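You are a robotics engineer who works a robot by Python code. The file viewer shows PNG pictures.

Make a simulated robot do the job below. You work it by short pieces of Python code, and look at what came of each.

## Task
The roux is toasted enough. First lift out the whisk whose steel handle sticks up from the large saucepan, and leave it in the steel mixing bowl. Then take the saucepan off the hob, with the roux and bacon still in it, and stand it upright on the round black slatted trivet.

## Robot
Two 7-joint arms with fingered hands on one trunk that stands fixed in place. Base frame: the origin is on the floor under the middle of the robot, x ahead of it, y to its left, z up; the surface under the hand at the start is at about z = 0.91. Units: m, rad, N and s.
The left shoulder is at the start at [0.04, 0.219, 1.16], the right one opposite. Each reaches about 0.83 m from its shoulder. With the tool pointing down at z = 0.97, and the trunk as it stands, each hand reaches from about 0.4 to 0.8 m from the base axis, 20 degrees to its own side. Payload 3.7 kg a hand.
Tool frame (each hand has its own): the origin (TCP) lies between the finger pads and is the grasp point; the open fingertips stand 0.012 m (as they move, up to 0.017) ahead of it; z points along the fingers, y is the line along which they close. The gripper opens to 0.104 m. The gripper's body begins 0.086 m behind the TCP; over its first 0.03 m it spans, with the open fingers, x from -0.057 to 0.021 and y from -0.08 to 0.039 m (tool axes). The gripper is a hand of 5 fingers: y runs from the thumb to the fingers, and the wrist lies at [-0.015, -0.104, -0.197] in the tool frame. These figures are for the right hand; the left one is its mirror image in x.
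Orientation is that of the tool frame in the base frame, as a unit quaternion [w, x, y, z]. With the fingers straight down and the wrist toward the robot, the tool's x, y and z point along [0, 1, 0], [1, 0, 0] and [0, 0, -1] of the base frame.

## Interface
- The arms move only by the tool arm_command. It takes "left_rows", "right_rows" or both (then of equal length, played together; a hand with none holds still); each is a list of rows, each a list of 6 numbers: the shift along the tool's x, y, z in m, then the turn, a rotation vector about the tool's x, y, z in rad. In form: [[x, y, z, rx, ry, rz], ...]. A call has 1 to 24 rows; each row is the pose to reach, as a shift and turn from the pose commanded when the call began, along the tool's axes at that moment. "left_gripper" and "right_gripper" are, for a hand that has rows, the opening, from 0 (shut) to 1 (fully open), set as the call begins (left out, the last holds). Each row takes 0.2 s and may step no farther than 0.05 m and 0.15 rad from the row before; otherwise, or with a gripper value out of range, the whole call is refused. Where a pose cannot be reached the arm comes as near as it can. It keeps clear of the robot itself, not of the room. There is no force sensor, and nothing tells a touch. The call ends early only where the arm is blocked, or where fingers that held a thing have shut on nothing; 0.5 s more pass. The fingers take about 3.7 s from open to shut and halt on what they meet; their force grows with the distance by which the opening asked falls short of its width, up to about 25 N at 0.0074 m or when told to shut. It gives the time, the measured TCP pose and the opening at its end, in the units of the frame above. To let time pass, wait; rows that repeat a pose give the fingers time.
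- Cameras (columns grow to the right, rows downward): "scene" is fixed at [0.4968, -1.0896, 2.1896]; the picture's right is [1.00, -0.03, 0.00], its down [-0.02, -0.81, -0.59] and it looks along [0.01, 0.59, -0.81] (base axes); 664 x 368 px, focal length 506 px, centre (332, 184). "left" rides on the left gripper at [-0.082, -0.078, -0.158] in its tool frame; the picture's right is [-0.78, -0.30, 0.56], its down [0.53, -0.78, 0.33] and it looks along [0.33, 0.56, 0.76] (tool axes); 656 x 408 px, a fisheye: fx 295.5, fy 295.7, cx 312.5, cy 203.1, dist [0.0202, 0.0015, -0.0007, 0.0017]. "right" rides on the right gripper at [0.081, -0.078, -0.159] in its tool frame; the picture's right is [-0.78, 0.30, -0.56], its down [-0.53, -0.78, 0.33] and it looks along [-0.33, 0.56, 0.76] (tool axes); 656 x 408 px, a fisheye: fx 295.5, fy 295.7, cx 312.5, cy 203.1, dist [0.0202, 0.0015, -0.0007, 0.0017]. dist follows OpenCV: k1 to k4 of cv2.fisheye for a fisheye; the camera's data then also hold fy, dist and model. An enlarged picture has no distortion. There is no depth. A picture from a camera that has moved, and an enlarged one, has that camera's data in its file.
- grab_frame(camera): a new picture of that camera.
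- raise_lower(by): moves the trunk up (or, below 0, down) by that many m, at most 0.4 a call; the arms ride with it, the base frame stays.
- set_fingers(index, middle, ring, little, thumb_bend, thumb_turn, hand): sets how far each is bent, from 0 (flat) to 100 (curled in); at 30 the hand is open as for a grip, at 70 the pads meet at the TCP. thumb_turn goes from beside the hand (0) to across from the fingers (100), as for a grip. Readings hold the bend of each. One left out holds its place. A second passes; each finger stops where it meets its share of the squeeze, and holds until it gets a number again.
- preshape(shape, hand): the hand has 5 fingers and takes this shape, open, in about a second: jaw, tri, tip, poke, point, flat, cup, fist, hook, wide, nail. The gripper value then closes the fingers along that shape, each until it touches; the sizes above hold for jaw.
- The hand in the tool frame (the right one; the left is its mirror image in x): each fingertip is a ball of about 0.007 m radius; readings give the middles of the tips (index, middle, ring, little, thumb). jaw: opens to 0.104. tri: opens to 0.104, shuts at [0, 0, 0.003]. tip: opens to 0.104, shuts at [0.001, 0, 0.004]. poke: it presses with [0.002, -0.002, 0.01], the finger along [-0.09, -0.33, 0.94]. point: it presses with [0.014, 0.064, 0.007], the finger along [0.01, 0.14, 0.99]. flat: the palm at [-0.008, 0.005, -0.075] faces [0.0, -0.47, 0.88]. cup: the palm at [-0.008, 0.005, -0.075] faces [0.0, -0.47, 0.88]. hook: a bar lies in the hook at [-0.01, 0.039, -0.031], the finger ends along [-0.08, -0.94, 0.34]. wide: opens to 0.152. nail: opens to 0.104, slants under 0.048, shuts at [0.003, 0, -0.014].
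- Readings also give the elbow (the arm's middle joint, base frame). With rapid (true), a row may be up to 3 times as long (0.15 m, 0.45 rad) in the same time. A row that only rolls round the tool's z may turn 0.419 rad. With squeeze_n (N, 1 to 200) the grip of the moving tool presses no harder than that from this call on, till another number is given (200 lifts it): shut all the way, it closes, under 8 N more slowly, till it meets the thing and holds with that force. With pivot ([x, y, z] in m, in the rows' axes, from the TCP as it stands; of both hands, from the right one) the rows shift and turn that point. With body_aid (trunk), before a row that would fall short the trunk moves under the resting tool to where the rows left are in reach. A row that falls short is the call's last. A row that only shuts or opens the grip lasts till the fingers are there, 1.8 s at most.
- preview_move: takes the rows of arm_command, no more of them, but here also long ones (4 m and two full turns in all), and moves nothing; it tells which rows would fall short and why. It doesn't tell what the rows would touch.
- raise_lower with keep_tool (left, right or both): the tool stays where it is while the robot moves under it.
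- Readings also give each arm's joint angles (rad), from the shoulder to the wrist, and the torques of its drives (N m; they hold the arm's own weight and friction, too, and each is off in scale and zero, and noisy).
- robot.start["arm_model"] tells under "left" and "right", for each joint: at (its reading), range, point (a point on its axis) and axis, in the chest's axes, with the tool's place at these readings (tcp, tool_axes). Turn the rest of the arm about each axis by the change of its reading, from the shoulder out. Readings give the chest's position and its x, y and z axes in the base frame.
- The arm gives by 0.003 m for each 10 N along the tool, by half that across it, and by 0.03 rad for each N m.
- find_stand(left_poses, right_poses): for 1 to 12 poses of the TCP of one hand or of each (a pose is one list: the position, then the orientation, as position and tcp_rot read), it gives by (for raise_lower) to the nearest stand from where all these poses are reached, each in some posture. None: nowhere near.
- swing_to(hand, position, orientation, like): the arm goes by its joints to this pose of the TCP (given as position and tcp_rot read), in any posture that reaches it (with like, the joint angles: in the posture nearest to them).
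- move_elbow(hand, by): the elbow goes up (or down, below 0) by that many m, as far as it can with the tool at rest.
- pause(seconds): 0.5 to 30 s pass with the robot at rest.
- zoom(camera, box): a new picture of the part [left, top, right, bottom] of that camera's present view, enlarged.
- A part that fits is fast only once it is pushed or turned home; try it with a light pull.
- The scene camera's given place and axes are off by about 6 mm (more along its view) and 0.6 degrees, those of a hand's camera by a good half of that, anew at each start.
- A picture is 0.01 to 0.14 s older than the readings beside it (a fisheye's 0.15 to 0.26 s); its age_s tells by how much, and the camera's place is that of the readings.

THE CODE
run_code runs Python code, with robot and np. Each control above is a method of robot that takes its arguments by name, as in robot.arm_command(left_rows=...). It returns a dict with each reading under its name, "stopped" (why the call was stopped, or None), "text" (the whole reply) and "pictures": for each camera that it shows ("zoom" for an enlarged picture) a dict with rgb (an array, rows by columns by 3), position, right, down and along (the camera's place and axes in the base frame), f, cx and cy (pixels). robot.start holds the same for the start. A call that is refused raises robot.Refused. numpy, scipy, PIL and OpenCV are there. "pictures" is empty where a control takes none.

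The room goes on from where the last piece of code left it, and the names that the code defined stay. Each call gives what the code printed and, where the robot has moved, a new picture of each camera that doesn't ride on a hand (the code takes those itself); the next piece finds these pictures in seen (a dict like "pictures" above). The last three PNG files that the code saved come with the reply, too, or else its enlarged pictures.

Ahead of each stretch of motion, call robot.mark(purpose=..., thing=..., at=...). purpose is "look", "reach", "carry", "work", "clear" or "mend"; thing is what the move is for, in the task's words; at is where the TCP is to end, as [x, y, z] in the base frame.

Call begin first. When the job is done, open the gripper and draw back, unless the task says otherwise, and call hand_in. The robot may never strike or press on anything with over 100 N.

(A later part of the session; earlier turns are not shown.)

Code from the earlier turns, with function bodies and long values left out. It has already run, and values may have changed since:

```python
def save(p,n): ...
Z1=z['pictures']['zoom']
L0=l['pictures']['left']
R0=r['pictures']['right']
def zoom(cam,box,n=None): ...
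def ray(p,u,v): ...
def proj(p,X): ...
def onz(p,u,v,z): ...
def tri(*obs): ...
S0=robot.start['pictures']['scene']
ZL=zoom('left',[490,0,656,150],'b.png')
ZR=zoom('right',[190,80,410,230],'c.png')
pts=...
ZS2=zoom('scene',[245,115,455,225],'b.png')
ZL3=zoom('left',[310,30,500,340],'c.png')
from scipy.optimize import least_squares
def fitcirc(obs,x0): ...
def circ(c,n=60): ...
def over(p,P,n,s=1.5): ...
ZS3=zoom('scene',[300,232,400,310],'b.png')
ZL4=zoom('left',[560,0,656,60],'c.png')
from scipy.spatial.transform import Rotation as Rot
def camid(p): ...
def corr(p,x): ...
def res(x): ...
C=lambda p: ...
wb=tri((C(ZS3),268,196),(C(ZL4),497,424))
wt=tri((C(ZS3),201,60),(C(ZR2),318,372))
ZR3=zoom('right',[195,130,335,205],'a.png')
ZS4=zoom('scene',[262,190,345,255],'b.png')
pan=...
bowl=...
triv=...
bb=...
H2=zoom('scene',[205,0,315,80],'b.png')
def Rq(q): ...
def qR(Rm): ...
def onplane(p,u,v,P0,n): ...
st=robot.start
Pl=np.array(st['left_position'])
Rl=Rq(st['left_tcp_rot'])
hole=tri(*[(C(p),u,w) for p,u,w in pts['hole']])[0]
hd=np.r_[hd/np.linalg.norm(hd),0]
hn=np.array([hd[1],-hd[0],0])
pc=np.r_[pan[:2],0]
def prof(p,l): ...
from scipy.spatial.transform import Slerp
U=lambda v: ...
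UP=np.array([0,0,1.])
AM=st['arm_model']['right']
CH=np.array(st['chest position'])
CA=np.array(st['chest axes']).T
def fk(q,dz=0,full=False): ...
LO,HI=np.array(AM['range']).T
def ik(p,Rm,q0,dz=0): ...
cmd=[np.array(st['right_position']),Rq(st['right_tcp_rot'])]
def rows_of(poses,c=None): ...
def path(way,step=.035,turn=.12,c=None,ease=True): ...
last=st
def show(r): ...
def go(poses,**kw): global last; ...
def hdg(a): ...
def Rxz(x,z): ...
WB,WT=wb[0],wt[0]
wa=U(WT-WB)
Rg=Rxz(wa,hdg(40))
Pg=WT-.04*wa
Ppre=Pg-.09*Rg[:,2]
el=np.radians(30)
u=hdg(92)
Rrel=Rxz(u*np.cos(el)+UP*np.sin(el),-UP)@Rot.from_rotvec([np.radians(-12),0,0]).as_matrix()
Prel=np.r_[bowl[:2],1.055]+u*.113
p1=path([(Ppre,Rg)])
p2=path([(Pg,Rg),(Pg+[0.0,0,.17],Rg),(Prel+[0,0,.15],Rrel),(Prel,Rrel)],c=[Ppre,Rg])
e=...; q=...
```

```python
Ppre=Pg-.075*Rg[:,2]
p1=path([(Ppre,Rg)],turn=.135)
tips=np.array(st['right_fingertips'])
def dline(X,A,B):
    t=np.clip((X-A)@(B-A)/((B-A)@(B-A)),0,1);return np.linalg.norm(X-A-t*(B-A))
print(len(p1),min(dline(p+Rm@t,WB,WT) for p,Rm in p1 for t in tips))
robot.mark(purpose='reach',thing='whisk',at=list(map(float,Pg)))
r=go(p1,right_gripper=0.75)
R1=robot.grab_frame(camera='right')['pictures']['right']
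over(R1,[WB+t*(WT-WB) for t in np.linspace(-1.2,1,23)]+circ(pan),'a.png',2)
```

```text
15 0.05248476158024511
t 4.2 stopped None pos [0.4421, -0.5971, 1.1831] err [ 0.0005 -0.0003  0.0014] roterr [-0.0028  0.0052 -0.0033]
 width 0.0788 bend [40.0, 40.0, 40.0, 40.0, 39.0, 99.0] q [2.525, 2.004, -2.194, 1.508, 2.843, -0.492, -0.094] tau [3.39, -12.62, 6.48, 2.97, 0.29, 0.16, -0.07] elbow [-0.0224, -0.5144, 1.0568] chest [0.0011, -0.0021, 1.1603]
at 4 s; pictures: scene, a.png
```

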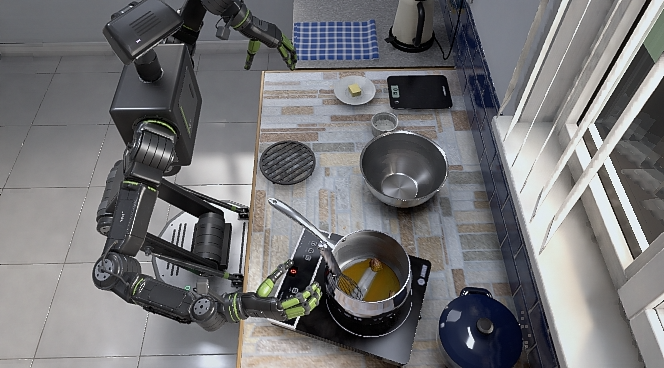

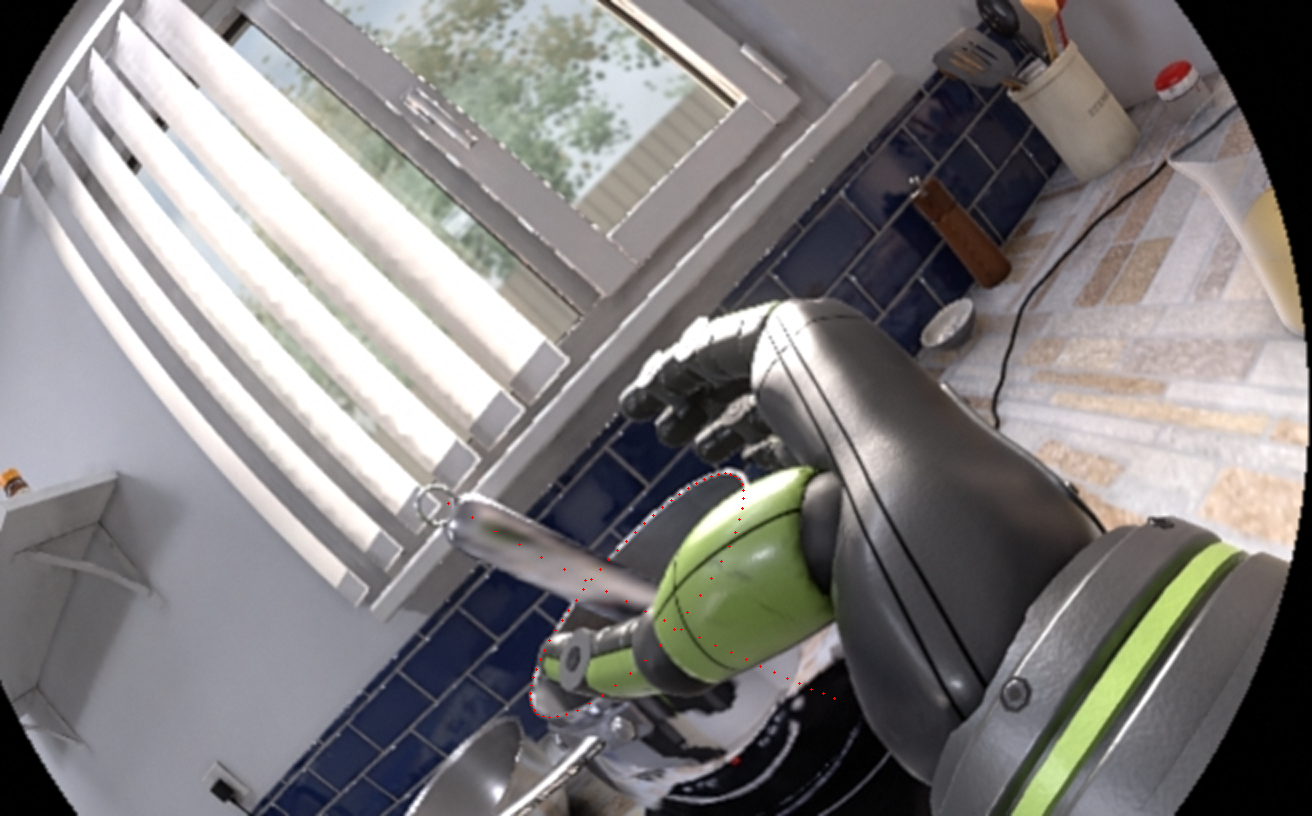

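```python
A1=zoom('right',[195,220,345,330],'a.png')
A2=zoom('right',[220,330,340,408],'b.png')
A3=zoom('scene',[225,235,345,325],'c.png')
print(last['right_fingertips'])
```

```text
[[0.0066, 0.0457, 0.0043], [-0.0111, 0.0468, 0.0044], [-0.0264, 0.0476, 0.0001], [-0.0422, 0.0478, -0.014], [0.0003, -0.047, 0.0025]]
at 4 s; pictures: a.png, b.png, c.png
```

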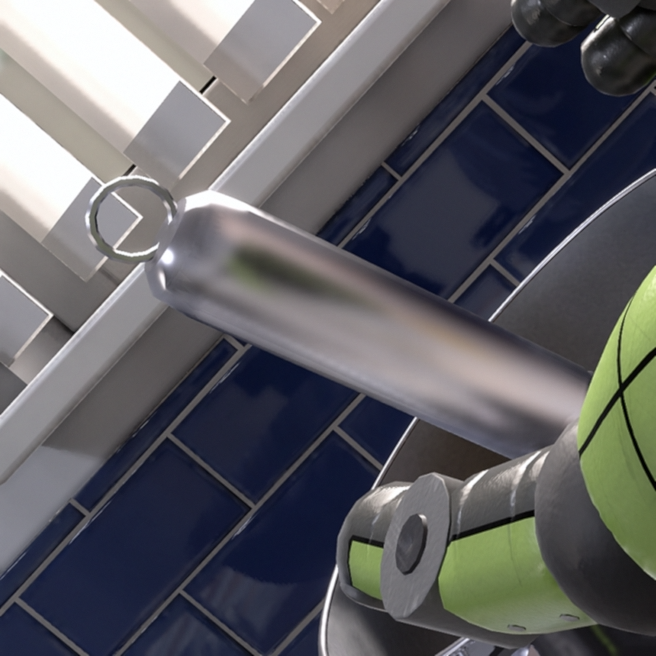

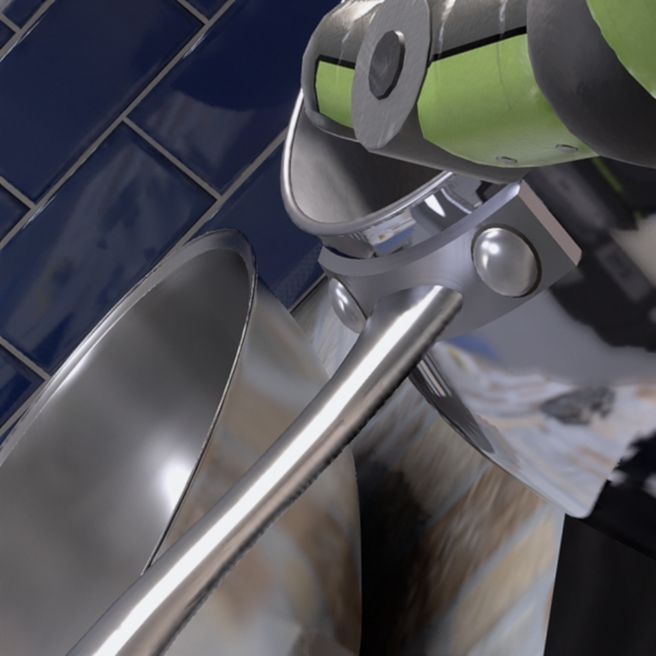

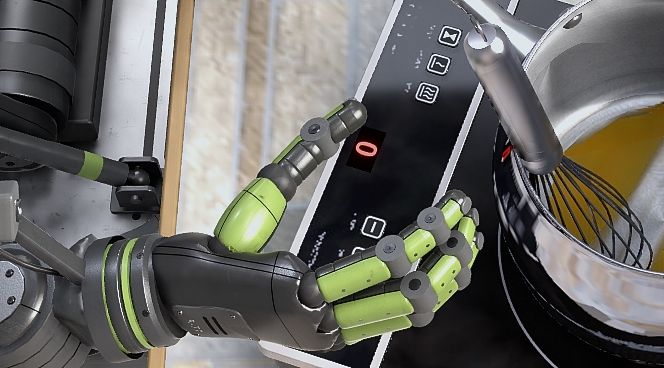

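```python
CAMS={}
def reg(p,i): CAMS[tuple(np.round(p['position'],4))]=i
for p,i in((S0,0),(L0,1),(R0,2),(R1,2),(A1,2),(A2,2)):reg(p,i)
_ci={'scene':0,'left':1,'right':2}
def zoom(cam,box,n=None):
    p=robot.zoom(camera=cam,box=[int(b) for b in box])['pictures']['zoom'];reg(p,_ci[cam])
    if n: save(p,n)
    return p
def grab(cam,n=None):
    p=robot.grab_frame(camera=cam)['pictures'][cam];reg(p,_ci[cam])
    if n: save(p,n)
    return p
def corr(p,x):
    i=CAMS[tuple(np.round(p['position'],4))];d=x[6*i:6*i+6]
    B=np.c_[p['right'],p['down'],p['along']]
    q=dict(p);q['position']=p['position']+B@d[:3]
    B2=B@Rot.from_rotvec(d[3:]).as_matrix()
    q['right'],q['down'],q['along']=B2.T
    return q
pts['rivR']=[(ZL,461,408),(ZR,427,392),(A2,504,261)]
pts['wtop']=[(ZS3,201,59),(A1,169,236)]
Pm=np.array(last['right_position']);Rm_=Rq(last['right_tcp_rot']);ft=np.array(last['right_fingertips'])
lt=np.array(st['left_fingertips'])
known=[(A3,(352,114),Pm+Rm_@ft[4]),(A3,(456,204),Pm+Rm_@ft[0]),(H2,(273,310),Pl+Rl@lt[4]),(H2,(483,314),Pl+Rl@lt[0])]
def res(x):
    r=[]
    for k,v in pts.items():
        ob=[(corr(p,x),u,w) for p,u,w in v]
        X,_=tri(*ob)
        for p,u,w in ob:
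            o,d=ray(p,u,w);r+=list(np.cross(X-o,d)/.0009)
    for p,uv,X in known:
        o,d=ray(corr(p,x),*uv);r+=list(np.cross(X-o,d)/.0015)
    sg=np.array([.004,.004,.008]+[.006]*3+([.002]*3+[.004]*3)*2)
    return np.r_[r,x/sg]
s=least_squares(res,np.zeros(18));CX=s.x;print(CX.reshape(3,6),np.abs(s.fun).max())
for k,v in pts.items():
    X,e=tri(*[(C(p),u,w) for p,u,w in v]);print(k,X,np.round(e,4))
for p,uv,X in known:print(uv,proj(C(p),X))
WT=tri(*[(C(p),u,w) for p,u,w in pts['wtop']])[0]
WB=tri((C(ZS3),268,196),(C(ZL4),497,424))[0]
print(WB,WT,U(WT-WB),np.linalg.norm(WT-WB))
def plane(p,a,b):
    o,d1=ray(C(p),*a);o,d2=ray(C(p),*b);return o,U(np.cross(d1,d2))
o1,n1=plane(A1,(230,272),(530,405));o2,n2=plane(ZS3,(205,68),(267,192))
print('axis',U(np.cross(n1,n2)),(WT-o1)@n1,(WB-o1)@n1,(WT-o2)@n2,(WB-o2)@n2)
for n,(u_,v),x in [('mcp',(312,287),.02),('pip',(390,249),.018),('dip',(430,218),.016),('palm1',(215,240),.015),('palm2',(262,252),.015),('palm3',(285,251),.015),('palm4',(305,264),.015),('thb',(235,245),.012),('thmcp',(280,178),.006),('thip',(314,128),.01)]:
    X=onplane(C(A3),u_,v,Pm+Rm_[:,0]*x,Rm_[:,0]);print(n,Rm_.T@(X-Pm))
prof(A2,[((362,335),(412,372)),((300,410),(345,450)),((220,492),(265,532)),((140,578),(195,615))])
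```

```text
[[-0.0002 -0.0024 -0.0004  0.0036 -0.0012 -0.0009]
 [-0.0005  0.      0.0003  0.0001  0.0004  0.0015]
 [ 0.0004  0.0004  0.003   0.0017 -0.0012 -0.0002]] 1.482897934466204
hole [ 0.3691 -0.3714  1.1419] [0.0006 0.0004 0.0009]
zero [ 0.4081 -0.4803  0.9716] [0.0007 0.0007]
b2 [ 0.4548 -0.4196  0.9727] [0.0001 0.0001 0.0001]
b3 [ 0.4474 -0.4405  0.9727] [0.0001 0.0001 0.0002]
minus [ 0.4143 -0.5348  0.9728] [0.0005 0.0006 0.0003]
rivL [ 0.5367 -0.4547  1.0976] [0. 0.]
rivR [ 0.5015 -0.5049  1.0952] [0.0003 0.0007 0.0004]
crumb [ 0.5521 -0.3114  0.9106] [0.0002 0.0003 0.0002]
wtop [ 0.4877 -0.5417  1.2231] [0.0006 0.0006]
(352, 114) [352.789  117.5126]
(456, 204) [456.1409 204.1261]
(273, 310) [275.7048 309.9153]
(483, 314) [480.1225 314.1012]
[ 0.52   -0.5578  1.1125] [ 0.4877 -0.5417  1.2231] [-0.2776  0.1388  0.9506] 0.11636602314732956
axis [-0.2908  0.1804  0.9396] -0.001983135708656048 0.0032407548328387084 -0.00026862391194956367 -0.00046312495141691545
mcp [ 0.02    0.0327 -0.0785]
pip [ 0.018   0.0464 -0.0375]
dip [ 0.016   0.0476 -0.0118]
palm1 [ 0.015  -0.035  -0.0968]
palm2 [ 0.015  -0.0086 -0.0838]
palm3 [ 0.015   0.0008 -0.0751]
palm4 [ 0.015   0.0155 -0.0725]
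thb [ 0.012  -0.0261 -0.0909]
thmcp [ 0.006  -0.0444 -0.0492]
thip [ 0.01   -0.0516 -0.0178]
s 0.109 z 1.0957  w 0.0121 view elev in section 23.0
s 0.127 z 1.1016  w 0.0109 view elev in section 22.0
s 0.145 z 1.1092  w 0.0104 view elev in section 21.0
s 0.161 z 1.1149  w 0.0111 view elev in section 20.0
at 4 s; pictures: none, as the robot has not moved
```

```python
wa=U(U(WT-WB)+U(np.cross(n1,n2)))
Pg=np.linalg.solve(np.array([n1,n2,wa]),[n1@o1,n2@o2,wa@WT-.04]);print(Pg,wa)
Rg=Rxz(wa,hdg(40))
Pg=Pg+.001*Rg[:,2]
robot.mark(purpose='reach',thing='whisk',at=list(map(float,Pg)))
r=go(path([(Pg,Rg)],step=.022),right_gripper=0.55)
r=go([(Pg,Rg)],right_gripper=0.0,squeeze_n=15)
print(r['right_fingertips'])
A1=zoom('right',[215,160,395,330],'a.png')
A3=zoom('scene',[265,215,405,315],'c.png')
```

```text
[ 0.4984 -0.5472  1.185 ] [-0.2842  0.1596  0.9454]
t 5.6 stopped None pos [0.4981, -0.5448, 1.1862] err [-0.0011  0.0018  0.0011] roterr [ 0.0027 -0.0009  0.0007]
 width 0.0576 bend [48.0, 48.0, 48.0, 48.0, 47.0, 100.0] q [2.841, 1.97, -2.512, 1.576, 2.759, -0.321, -0.108] tau [5.61, -14.61, 6.09, 2.89, 0.2, 0.18, -0.1] elbow [0.0226, -0.5168, 1.0462] chest [0.0018, -0.0027, 1.1585]
t 7.6 stopped None pos [0.4981, -0.5465, 1.1876] err [-0.0011  0.0001  0.0025] roterr [ 0.0015 -0.0015 -0.0008]
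 width 0.0177 bend [64.0, 63.0, 63.0, 68.0, 63.0, 100.0] q [2.84, 1.97, -2.51, 1.576, 2.759, -0.321, -0.11] tau [6.06, -13.38, 5.87, 2.56, 0.2, 0.01, -0.1] elbow [0.0226, -0.5168, 1.0462] chest [0.0015, -0.0029, 1.1585]
[[0.0053, 0.0147, 0.004], [-0.0113, 0.0155, 0.0037], [-0.028, 0.0165, 0.0007], [-0.042, 0.012, -0.0114], [0.001, -0.018, 0.0034]]
at 8 s; pictures: scene, a.png, c.png
```

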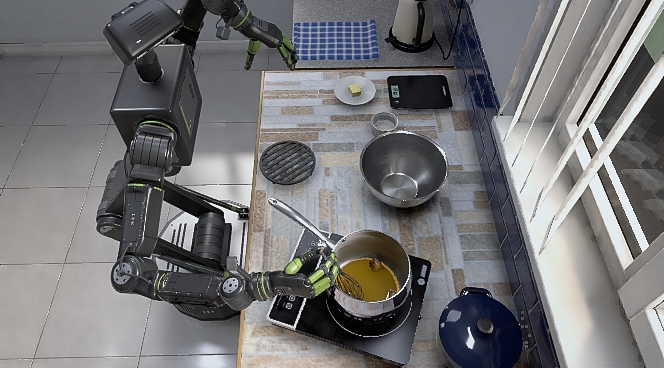

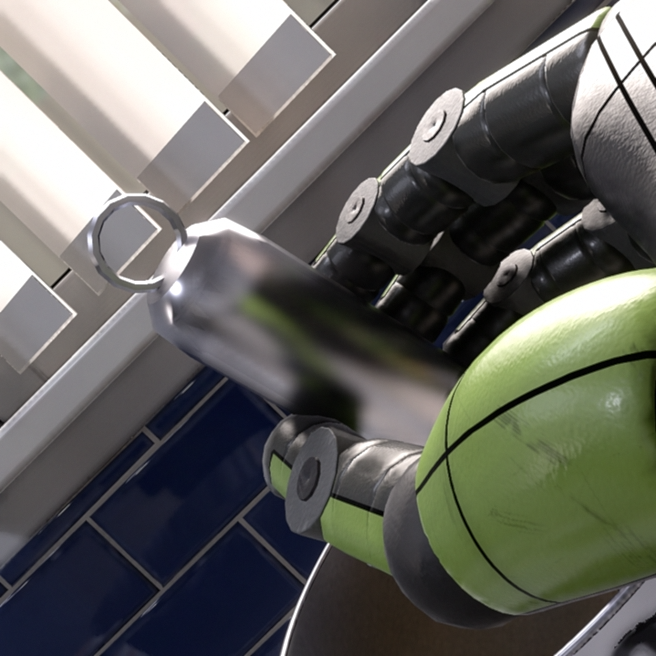

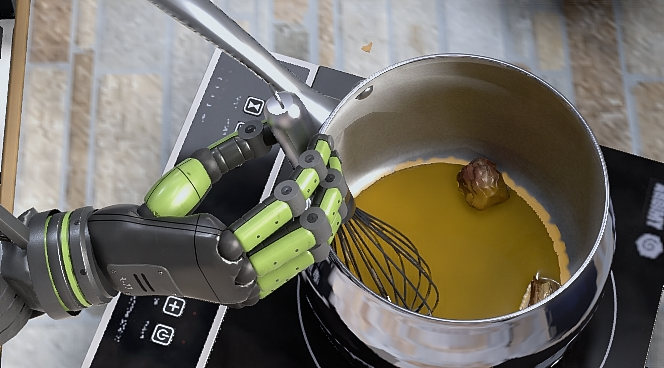

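```python
robot.mark(purpose='carry',thing='whisk',at=list(map(float,Prel)))
r=go(path([(Pg+[.006,.006,.025],Rg),(Pg+[.032,.032,.085],Rg),(Pg+[.042,.042,.175],Rg)],step=.028))
print(r['right_fingertips'])
B1=zoom('scene',[280,160,430,310],'a.png')
B2=zoom('left',[520,0,656,110],'b.png')
B3=zoom('right',[215,160,395,330],'c.png')
```

```text
t 10.5 stopped None pos [0.5406, -0.5023, 1.3607] err [-0.0006  0.0023  0.0006] roterr [ 0.0028  0.0035 -0.0015]
 width 0.0168 bend [64.0, 64.0, 64.0, 68.0, 63.0, 100.0] q [2.564, 1.527, -2.155, 1.531, 2.222, -0.166, 0.791] tau [8.47, -12.13, 6.71, 0.17, -0.1, 1.28, -0.05] elbow [0.0637, -0.5346, 1.1786] chest [0.002, -0.0029, 1.159]
[[0.0053, 0.0147, 0.004], [-0.0108, 0.0149, 0.0024], [-0.0276, 0.0157, 0.0007], [-0.042, 0.012, -0.0114], [0.001, -0.018, 0.0034]]
at 11 s; pictures: scene, a.png, b.png, c.png
```

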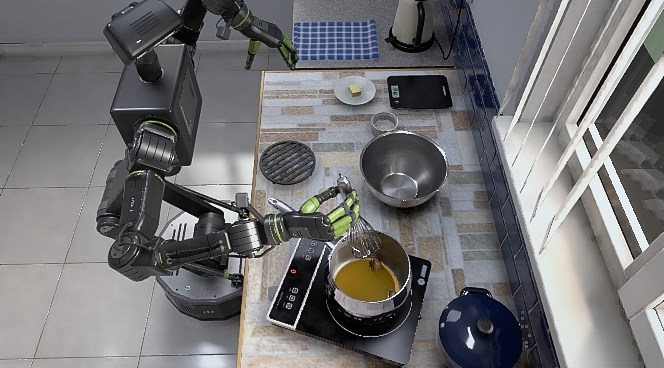

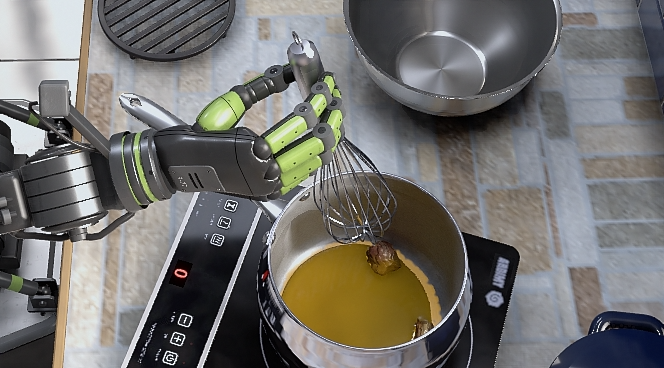

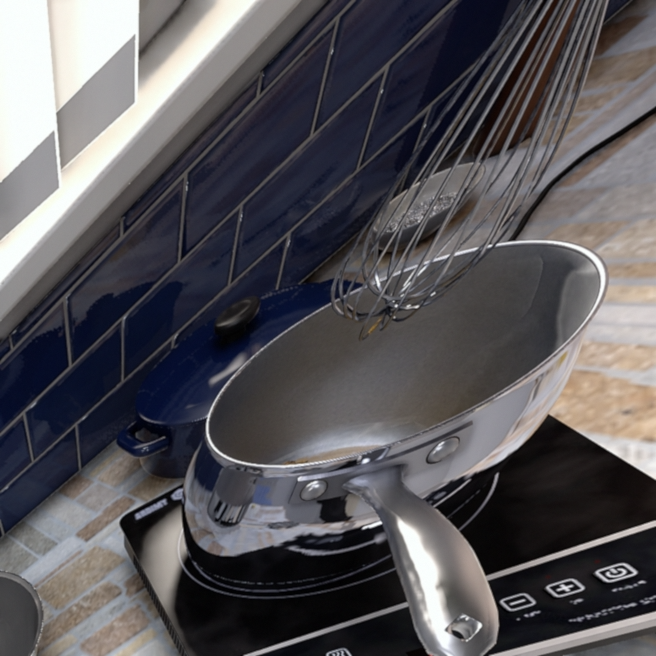

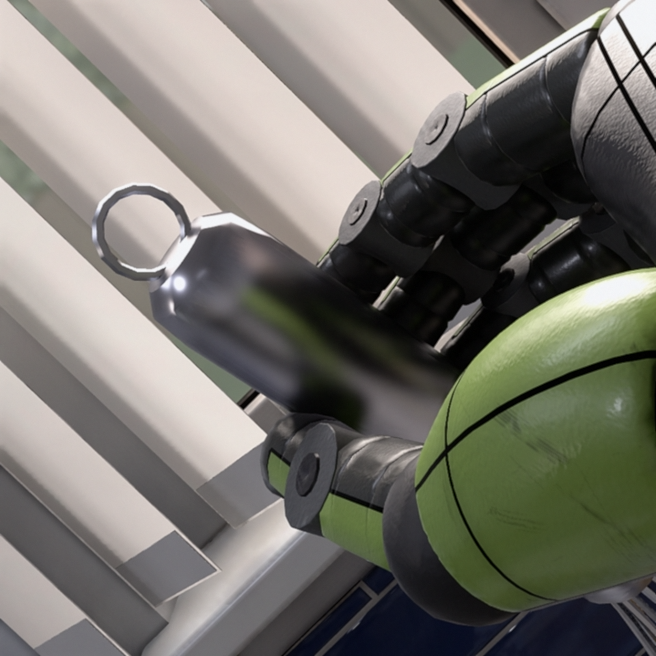

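```python
def meas(r=None):
    r=r or last;return np.array(r['right_position']),Rq(r['right_tcp_rot'])
Pm,Rm_=meas()
tip=tri((C(B1),363,224),(C(B2),385,311));top=tri((C(B1),302,49),(C(B3),176,252))
print(tip,top)
tipT=Rm_.T@(tip[0]-Pm);topT=Rm_.T@(top[0]-Pm);print(tipT,topT,np.linalg.norm(tipT-topT))
print('balloon d',80/B1['f']*((tip[0]+[0,0,.035]-B1['position'])@B1['along']))
def refit():
    global pan,bowl,triv,bb
    pan,e=fitcirc([(C(Z1),[(380,122),(330,132),(480,225),(460,163),(380,301),(330,287),(440,286),(470,255),(420,130)]),
     (C(ZR),[(460,159),(415,178),(398,235),(410,300),(520,180),(580,240),(622,310)]),
     (C(B2),[(206,432),(300,467),(606,275),(520,241),(500,385),(300,320)])],[.57,-.52,1.11,.1]);print(pan,np.abs(e).max())
    bowl,e=fitcirc([(C(ZS2),[(363,165),(490,60),(643,170),(510,278),(400,93),(600,95),(410,245),(610,245)]),(C(ZL3),[(151,215),(300,75),(370,130),(225,273),(200,121),(330,220)]),(C(ZR),[(160,45),(60,28),(225,20)])],[.68,-.2,1.03,.12]);print(bowl,np.abs(e).max())
    triv,e=fitcirc([(C(ZS2),[(47,162),(135,91),(223,155),(130,228)]),(C(ZL3),[(265,505),(355,419),(464,515),(375,606)])],[.4,-.1,.93,.08]);print(triv,np.abs(e).max())
refit()
o,d=ray(C(ZS2),490,240);print(onz(C(ZS2),490,240,.913))
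def bowlr(h): return 0.056+0.067*np.sqrt(max(0,1-(1-h/.12)**2))
over(C(ZS2),sum([circ([bowl[0],bowl[1],.912+h,bowlr(h)],80) for h in (0,.02,.04,.06,.09)],[]),'a.png',2)
over(C(R0),sum([circ([bowl[0],bowl[1],.912+h,bowlr(h)],80) for h in (0,.02,.04,.06,.09)],[]),'b.png',2)
```

```text
(array([ 0.591 , -0.5239,  1.1525]), [0.0014854160530850347, 0.0014854160530849794]) (array([ 0.5314, -0.4956,  1.3962]), [0.0007700051083961854, 0.0007700051083960113])
[-0.2147 -0.0164  0.0003] [0.0372 0.0002 0.0015] 0.2524468859885589
balloon d 0.07382704045281355
[ 0.5993 -0.5366  1.1119  0.0953] 0.0035
[ 0.7283 -0.1714  1.032   0.1288] 0.0031
[ 0.3773 -0.0723  0.9293  0.0884] 0.0018
[ 0.7298 -0.1716  0.913 ]
at 11 s; pictures: a.png, b.png
```

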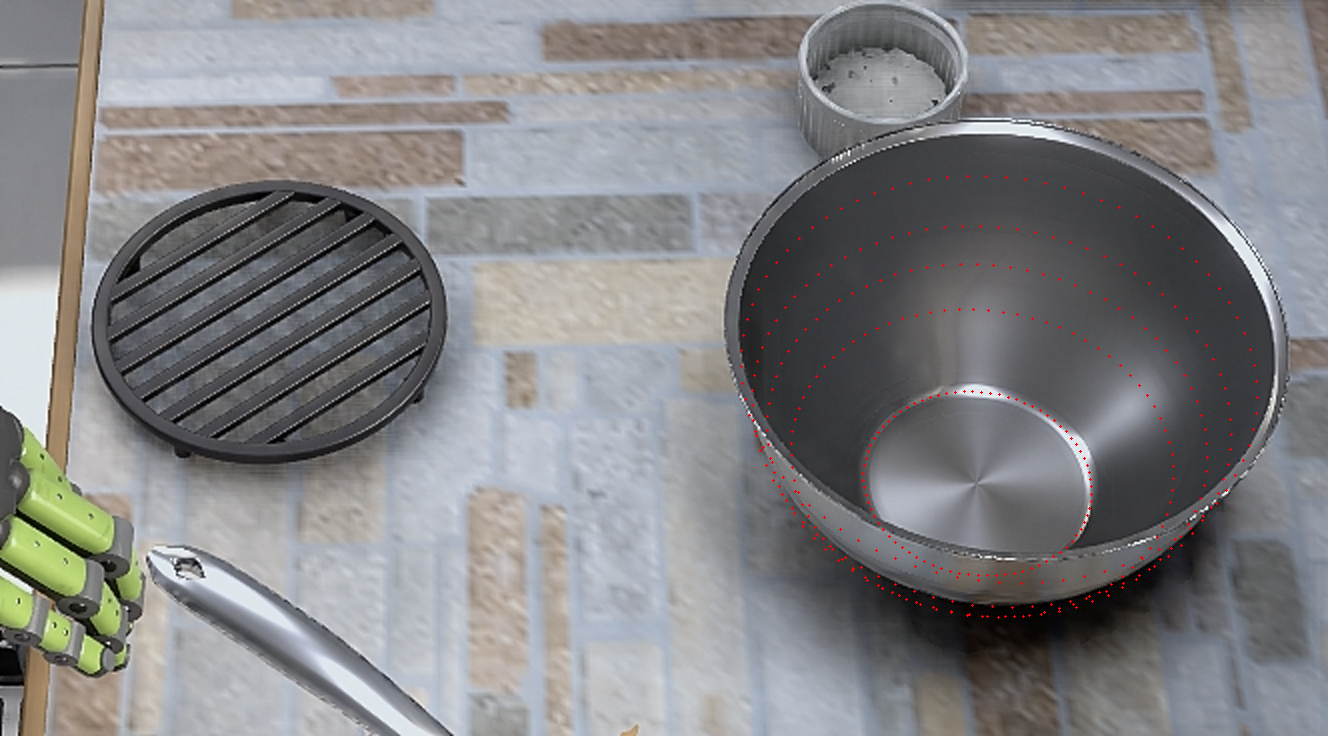

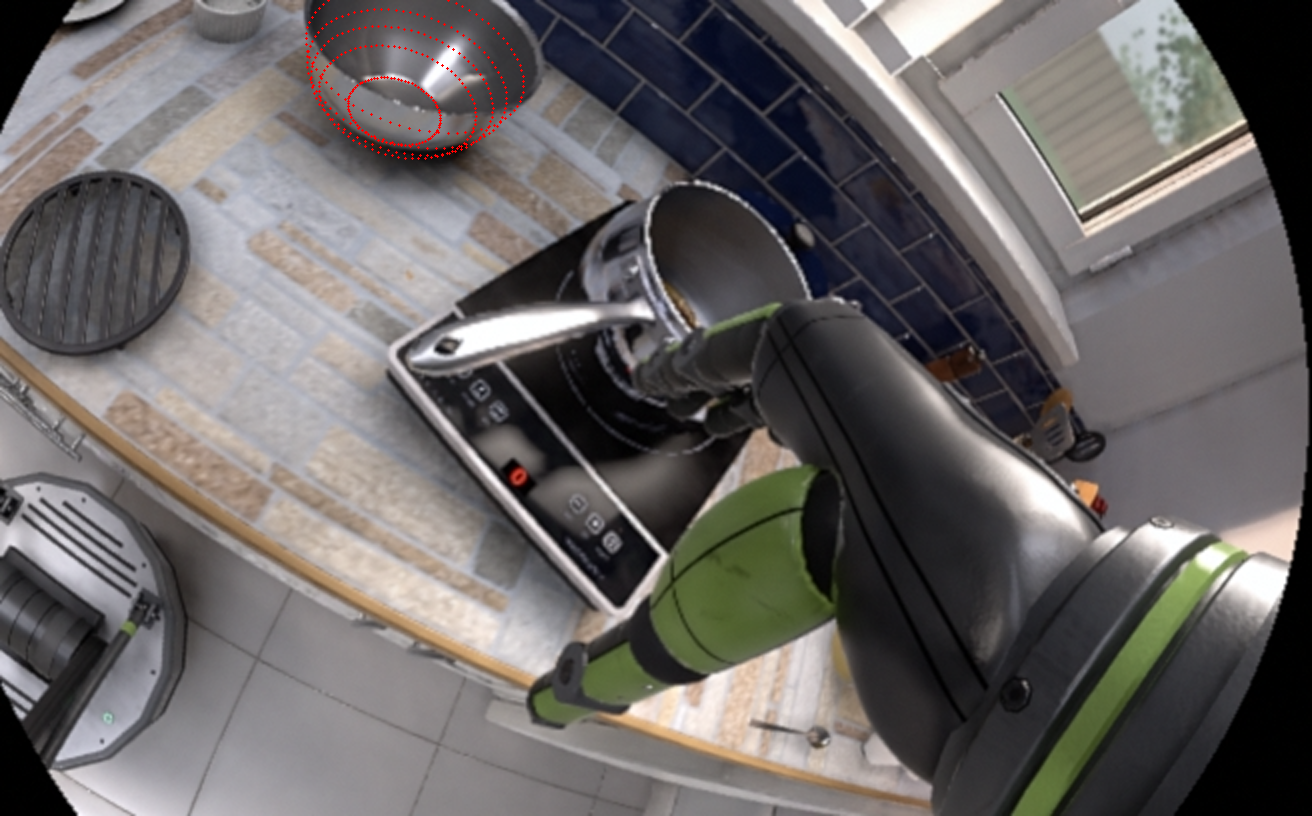

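```python
aT=U(topT-tipT);sT=tipT+.037*aT
RwT=Rxz(aT,UP)  # whisk frame in tool
el=np.radians(31.5);u=hdg(90)
Rw=Rxz(u*np.cos(el)+UP*np.sin(el),-UP)@Rot.from_rotvec([np.radians(-10),0,0]).as_matrix()
Rrel=Rw@RwT.T
Sf=np.r_[bowl[:2],.9515]-.04*u
Prel=Sf-Rrel@sT;print(Prel)
S_0=cmd[0]+cmd[1]@sT
from scipy.interpolate import PchipInterpolator
tt=[0,.35,.65,.85,1]
f=PchipInterpolator(tt,np.array([S_0,[.665,-.35,1.185],[.72,-.22,1.10],Sf+[0,.003,.045],Sf]))
g=Slerp([0,1],Rot.from_matrix([cmd[1],Rrel]));gr=PchipInterpolator([0,.35,.65,.9,1],[0,.3,.72,1,1])
w=np.array([.5]+[1]*15+[.8,.6,.4,.3]);ts=np.minimum(np.cumsum(w)/w.sum(),1)
pp=[]
for t in ts:
    Rm=g(np.clip(gr(t),0,1)).as_matrix();pp.append((f(t)-Rm@sT,Rm))
def check(pp):
    W=[tuple(cmd)]+pp
    print('max step',max(np.linalg.norm(b[0]-a[0]) for a,b in zip(W,W[1:])),max(Rot.from_matrix(a[1].T@b[1]).magnitude() for a,b in zip(W,W[1:])))
check(pp)
drim=lambda X,c:np.hypot(np.hypot(X[0]-c[0],X[1]-c[1])-c[3],X[2]-c[2])
cl=(min(drim(f(t),pan) for t in np.linspace(0,1,100)),min(drim(f(t),bowl) for t in np.linspace(0,1,100)));print(cl)
print([round(drim(Prel+Rrel@np.array(t),bowl)-.007,4) for t in ([.006,.029,.004],[0,-.03,.003],[-.011,.029,.004])])
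pv=robot.preview_move(right_rows=rows_of(pp))['text'];print(pv)
if 'every row' in pv and min(cl)>.055:
    robot.mark(purpose='carry',thing='whisk',at=list(map(float,Prel)))
    r=go(pp)
    B1=zoom('scene',[330,100,470,215],'a.png')
    B2=zoom('left',[315,30,455,160],'b.png')
    B3=zoom('right',[215,160,395,330],'c.png')
```

```text
[ 0.7302 -0.0602  1.0461]
max step 0.05057408195271053 0.1046587838116272
(np.float64(0.0753579060302275), np.float64(0.08958524347100486))
[np.float64(0.0135), np.float64(0.0063), np.float64(0.0165)]
every row is in reach
right fingertips at the last pose, as now bent (base frame): [[0.746, -0.053, 1.05], [0.747, -0.067, 1.042], [0.747, -0.083, 1.036], [0.743, -0.101, 1.038], [0.713, -0.057, 1.042]]
Traceback (most recent call last):
  File "code16", line 28, in <module>
    r=go(pp)
  File "code9", line 45, in go
    r=robot.arm_command(right_rows=rows_of(ch),**kw);last=r
Refused: row 9 steps farther than a row can; nothing moved
at 11 s; pictures: scene
```

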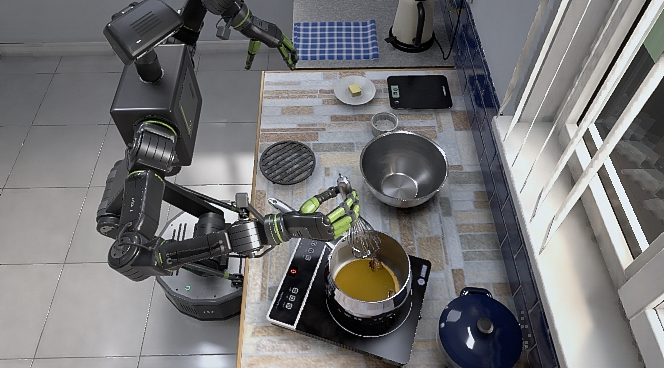

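```python
w=np.array([.5]+[1]*18+[.8,.6,.4,.3]);ts=np.minimum(np.cumsum(w)/w.sum(),1)
pp=[]
for t in ts:
    Rm=g(np.clip(gr(t),0,1)).as_matrix();pp.append((f(t)-Rm@sT,Rm))
check(pp)
r=go(pp)
B1=zoom('scene',[330,100,470,215],'a.png')
B2=zoom('left',[315,30,455,160],'b.png')
B3=zoom('right',[215,160,395,330],'c.png')
```

```text
max step 0.043740488625149905 0.08925780405144554
t 15.5 stopped None pos [0.7296, -0.0558, 1.0495] err [-0.0006  0.0044  0.0034] roterr [-0.0038 -0.0032  0.0025]
 width 0.0157 bend [64.0, 64.0, 65.0, 68.0, 63.0, 100.0] q [1.808, 0.354, -1.97, 1.005, 1.763, -0.457, 0.864] tau [18.15, 0.78, 3.62, -2.64, -0.34, 0.34, -0.19] elbow [0.3386, -0.311, 1.2209] chest [0.0025, -0.0004, 1.1587]
at 16 s; pictures: scene, a.png, b.png, c.png
```

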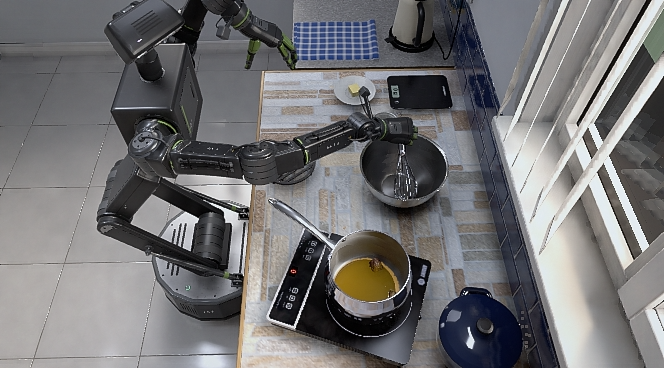

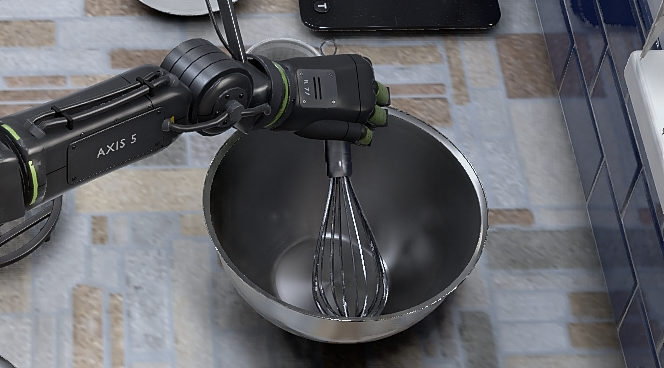

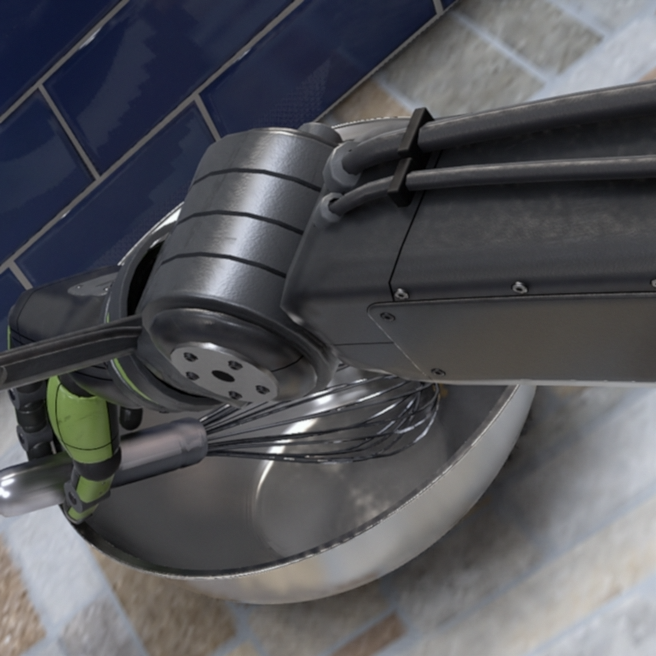

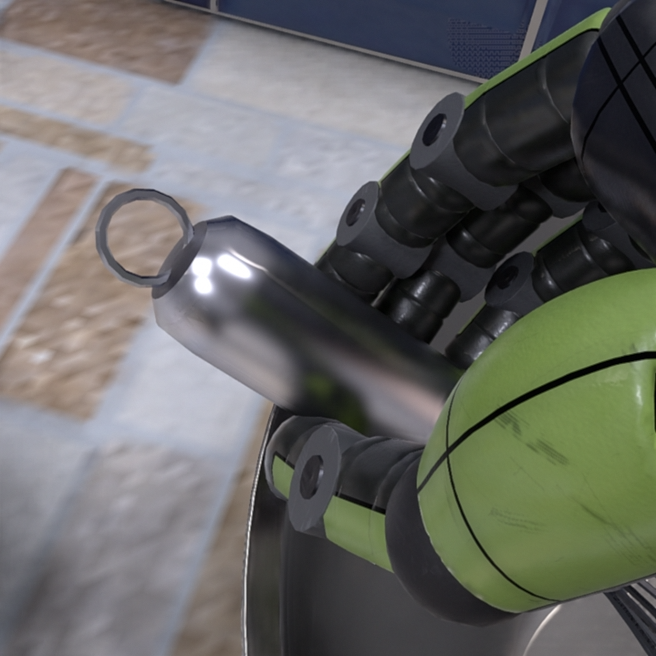

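```python
Pr=Prel+[0,-.004,-.003]
r=go([(Pr,Rrel)])
Pup=Pr-.07*Rrel[:,2]
robot.mark(purpose='clear',thing='whisk',at=list(map(float,Pup)))
r=go([(Pr,Rrel)],right_gripper=0.45)
r=go(path([(Pup,Rrel)],step=.03),right_gripper=0.8)
B1=zoom('scene',[330,100,470,215],'a.png')
B3=grab('right','c.png')
```

```text
t 16.0 stopped None pos [0.7298, -0.0593, 1.0485] err [-0.0004  0.0049  0.0054] roterr [-0.0022 -0.005   0.0036]
 width 0.0155 bend [64.0, 64.0, 65.0, 68.0, 63.0, 100.0] q [1.803, 0.361, -1.965, 1.005, 1.766, -0.457, 0.852] tau [15.81, 1.53, 2.94, -2.79, -0.44, -0.14, -0.25] elbow [0.3354, -0.3127, 1.2215] chest [0.0021, -0.0001, 1.1587]
t 17.5 stopped None pos [0.7301, -0.0627, 1.0462] err [-0.0001  0.0015  0.0031] roterr [-0.0025 -0.0018  0.003 ]
 width 0.0507 bend [52.0, 52.0, 53.0, 52.0, 50.0, 100.0] q [1.799, 0.365, -1.967, 1.009, 1.765, -0.457, 0.852] tau [18.68, -1.07, 4.87, -1.98, -0.2, 0.92, -0.14] elbow [0.3387, -0.3147, 1.2221] chest [0.003, 0.0001, 1.1592]
t 19.5 stopped None pos [0.7184, -0.0995, 1.1023] err [0.0003 0.001  0.0006] roterr [-0.0025 -0.0018  0.003 ]
 width 0.0827 bend [38.0, 38.0, 38.0, 41.0, 39.0, 98.0] q [1.894, 0.464, -1.922, 1.065, 1.841, -0.564, 0.761] tau [18.33, -1.63, 5.28, -2.43, -0.15, 1.05, -0.07] elbow [0.3192, -0.3462, 1.2471] chest [0.003, -0.0001, 1.1592]
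at 20 s; pictures: scene, a.png, c.png
```

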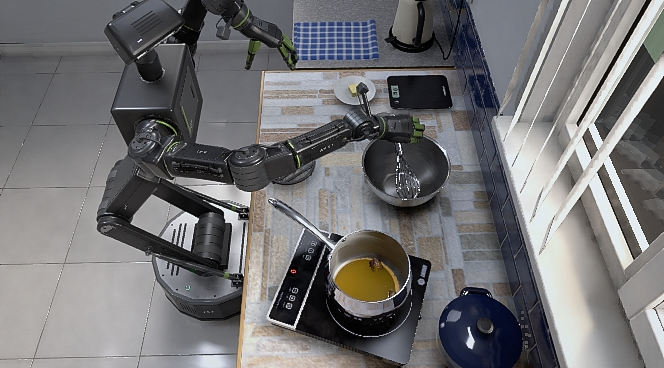

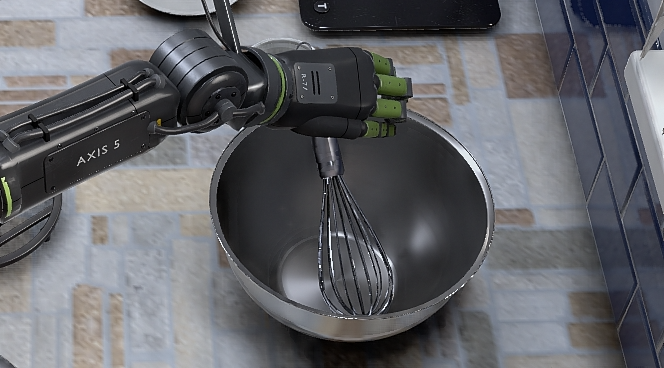

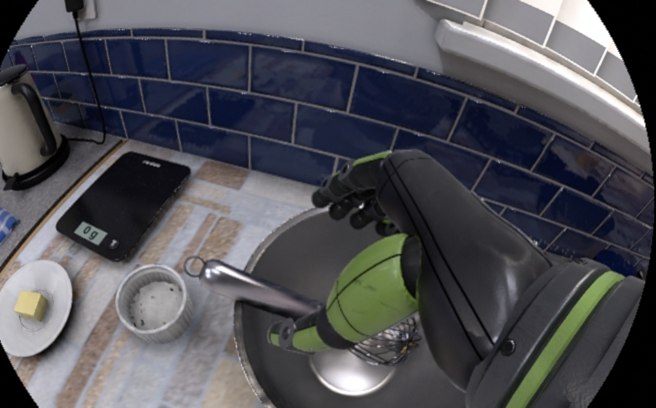

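```python
hole=tri(*[(C(p),u,w) for p,u,w in pts['hole']])[0]
hd=hole[:2]-pan[:2];hd=np.r_[hd/np.linalg.norm(hd),0];hn=np.array([hd[1],-hd[0],0]);pc=np.r_[pan[:2],0]
H0=np.degrees(np.arctan2(hd[1],hd[0]));print(H0)
prof(ZS4,[((193,55),(172,104)),((250,91),(224,136)),((305,128),(280,173)),((360,173),(335,212)),((405,217),(385,248)),((445,252),(428,278))])
prof(ZR3,[((220,288),(245,402)),((320,270),(340,375)),((420,264),(430,350)),((500,264),(505,327)),((555,262),(560,318))])
prof(A2,[((362,335),(412,372)),((300,410),(345,450)),((220,492),(265,532)),((140,578),(195,615))])
def grip(c,zb,head,rho,sign=1,sl=13,s0=.20,hT=(0,0,-.066)):
    h=hdg(head);x=sign*(h*np.cos(np.radians(sl))+UP*np.sin(np.radians(sl)))
    Rm=Rxz(x,-UP)@Rot.from_rotvec([-np.radians(rho),0,0]).as_matrix()
    X=np.r_[c[:2],zb+.1545]+h*(s0 if sign>0 else .16)
    return X-Rm@np.array(hT),Rm
qn=np.array(last['right_joint angles'])
rng=np.random.default_rng(0)
def best(p,Rm,dz):
    out=[]
    for k in range(4):
        q0=qn if k==0 else np.clip(qn+rng.normal(size=7)*.7,LO+.05,HI-.05)
        def r(q):
            a,b=fk(q,dz);return np.r_[(a-p)*10,Rot.from_matrix(b.T@Rm).as_rotvec()*2,.03*((q-(LO+HI)/2)/(HI-LO)*2)**5]
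        s=least_squares(r,q0,bounds=(LO,HI),max_nfev=40)
        if np.linalg.norm(s.fun[:6])<.01: out.append((min(np.minimum(s.x-LO,HI-s.x)),s.x))
    if not out:return None
    m,q=max(out,key=lambda t:t[0]);return round(m,2),q.round(2),fk(q,dz,True)[2][3].round(2),fk(q,dz,True)[2][5].round(2)
for rho in(0,15):
    print('B pick',rho,best(*grip(pan,.973,H0,rho),0))
    print('A pick',rho-15,best(*grip(pan,.973,H0,rho-15,-1),0.07))
    for hh in(75,90,110,215,230,245,260):
        print('B place',rho,hh,best(*grip(triv,.931,hh,rho),0))
```

```text
144.3391576887848
s 0.276 z 1.1380  w 0.0236 view elev in section 64.0
s 0.245 z 1.1365  w 0.0228 view elev in section 64.0
s 0.215 z 1.1329  w 0.0224 view elev in section 64.0
s 0.186 z 1.1248  w 0.0201 view elev in section 64.0
s 0.161 z 1.1145  w 0.0160 view elev in section 64.0
s 0.139 z 1.1077  w 0.0135 view elev in section 65.0
s 0.261 z 1.1375  w 0.0261 view elev in section 70.0
s 0.231 z 1.1333  w 0.0257 view elev in section 70.0
s 0.194 z 1.1230  w 0.0229 view elev in section 71.0
s 0.157 z 1.1118  w 0.0183 view elev in section 72.0
s 0.124 z 1.0995  w 0.0176 view elev in section 73.0
s 0.112 z 1.0955  w 0.0121 view elev in section 23.0
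s 0.130 z 1.1014  w 0.0110 view elev in section 22.0
s 0.148 z 1.1090  w 0.0104 view elev in section 21.0
s 0.164 z 1.1147  w 0.0111 view elev in section 20.0
B pick 0 (np.float64(0.45), array([ 1.69,  1.34, -1.41,  1.39,  2.17, -1.56, -0.74]), array([ 0.13, -0.52,  1.17]), array([ 0.41, -0.53,  1.25]))
A pick -15 (np.float64(0.15), array([ 2.04,  0.87, -2.22,  1.24,  1.86, -1.86,  2.38]), array([ 0.24, -0.45,  1.32]), array([ 0.52, -0.4 ,  1.28]))
B place 0 75 (np.float64(0.34), array([ 1.94, -0.06, -1.74,  1.72,  1.24, -1.46,  2.16]), array([ 0.34, -0.18,  1.27]), array([0.32, 0.11, 1.21]))
B place 0 90 (np.float64(0.39), array([ 1.94, -0.01, -1.69,  1.91,  1.19, -1.39,  2.08]), array([ 0.34, -0.2 ,  1.27]), array([0.27, 0.08, 1.21]))
B place 0 110 (np.float64(0.35), array([ 1.99,  0.08, -1.68,  2.17,  1.17, -1.23,  1.97]), array([ 0.33, -0.22,  1.29]), array([0.23, 0.04, 1.21]))
B place 0 215 (np.float64(0.17), array([ 1.59,  1.18, -1.38,  2.34,  2.37, -1.52, -0.91]), array([ 0.18, -0.51,  1.17]), array([ 0.31, -0.25,  1.21]))
B place 0 230 (np.float64(0.35), array([ 1.98,  1.12, -1.86,  2.16, -0.71,  1.64,  1.8 ]), array([ 0.18, -0.5 ,  1.22]), array([ 0.36, -0.26,  1.21]))
B place 0 245 (np.float64(0.22), array([ 2.06,  0.99, -2.01,  1.97,  2.39, -1.79, -1.69]), array([ 0.21, -0.47,  1.24]), array([ 0.41, -0.26,  1.21]))
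B place 0 260 (np.float64(0.16), array([ 2.15,  0.8 , -2.21,  1.77, -0.79,  1.85,  1.05]), array([ 0.24, -0.44,  1.28]), array([ 0.45, -0.24,  1.21]))
B pick 15 (np.float64(0.59), array([ 1.08,  1.4 , -0.78,  1.44,  2.27, -1.41, -0.78]), array([ 0.11, -0.53,  1.14]), array([ 0.39, -0.55,  1.22]))
A pick 0 (np.float64(0.12), array([ 1.5 , -0.28,  1.34,  1.21, -2.12, -1.7 ,  1.1 ]), array([ 0.35, -0.15,  1.21]), array([ 0.54, -0.37,  1.26]))
B place 15 75 (np.float64(0.26), array([ 1.95, -0.14, -1.81,  1.75,  1.04, -1.6 ,  2.31]), array([ 0.33, -0.16,  1.27]), array([0.29, 0.12, 1.18]))
B place 15 90 (np.float64(0.32), array([ 1.95, -0.09, -1.76,  1.97,  0.95, -1.54,  2.26]), array([ 0.33, -0.17,  1.27]), array([0.24, 0.09, 1.18]))
B place 15 110 (np.float64(0.26), array([ 1.91,  0.02, -1.7 ,  2.26,  0.84, -1.46,  2.15]), array([ 0.34, -0.21,  1.26]), array([0.19, 0.03, 1.18]))
B place 15 215 (np.float64(0.22), array([ 1.66,  1.27, -1.59,  2.3 , -0.6 ,  1.4 ,  2.03]), array([ 0.15, -0.52,  1.17]), array([ 0.32, -0.28,  1.18]))
B place 15 230 (np.float64(0.31), array([ 1.63,  1.17, -1.57,  2.08,  2.54, -1.7 , -1.34]), array([ 0.18, -0.5 ,  1.17]), array([ 0.38, -0.28,  1.18]))
B place 15 245 (np.float64(0.22), array([-0.82,  2.34,  0.61,  1.87, -0.42,  1.7 ,  1.13]), array([ 0.22, -0.44,  1.3 ]), array([ 0.43, -0.28,  1.18]))
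B place 15 260 (np.float64(0.06), array([ 2.1 ,  0.74, -2.29,  1.65, -0.6 ,  1.95,  1.  ]), array([ 0.26, -0.42,  1.27]), array([ 0.48, -0.26,  1.18]))
at 20 s; pictures: none, as the robot has not moved
```

```python
Pp,Rp=grip(pan,.973,H0,8)
robot.mark(purpose='reach',thing='saucepan',at=list(map(float,Pp)))
r=robot.preshape(shape='hook',hand='right');last=r;show(r);print(r['right_fingertips'])
B1=zoom('scene',[345,90,445,160],'a.png')
B2=zoom('left',[290,20,410,130],'b.png')
B3=zoom('right',[230,110,470,350],'c.png')
```

```text
t 21.1 stopped None pos [0.7184, -0.0996, 1.1022] err [0.0003 0.0009 0.0005] roterr [-0.0025 -0.0018  0.003 ]
 width 0.04 bend [57.0, 48.0, 57.0, 64.0, 34.0, 18.0] q [1.894, 0.464, -1.922, 1.065, 1.84, -0.564, 0.761] tau [18.94, -0.64, 5.46, -2.43, -0.2, 1.14, -0.1] elbow [0.3192, -0.3462, 1.2471] chest [0.003, -0.0, 1.1592]
[[0.0076, 0.0353, -0.0146], [-0.0098, 0.0415, -0.0073], [-0.0278, 0.0321, -0.0151], [-0.0482, 0.0242, -0.0289], [0.0479, 0.05, -0.0422]]
at 21 s; pictures: scene, a.png, b.png, c.png
```

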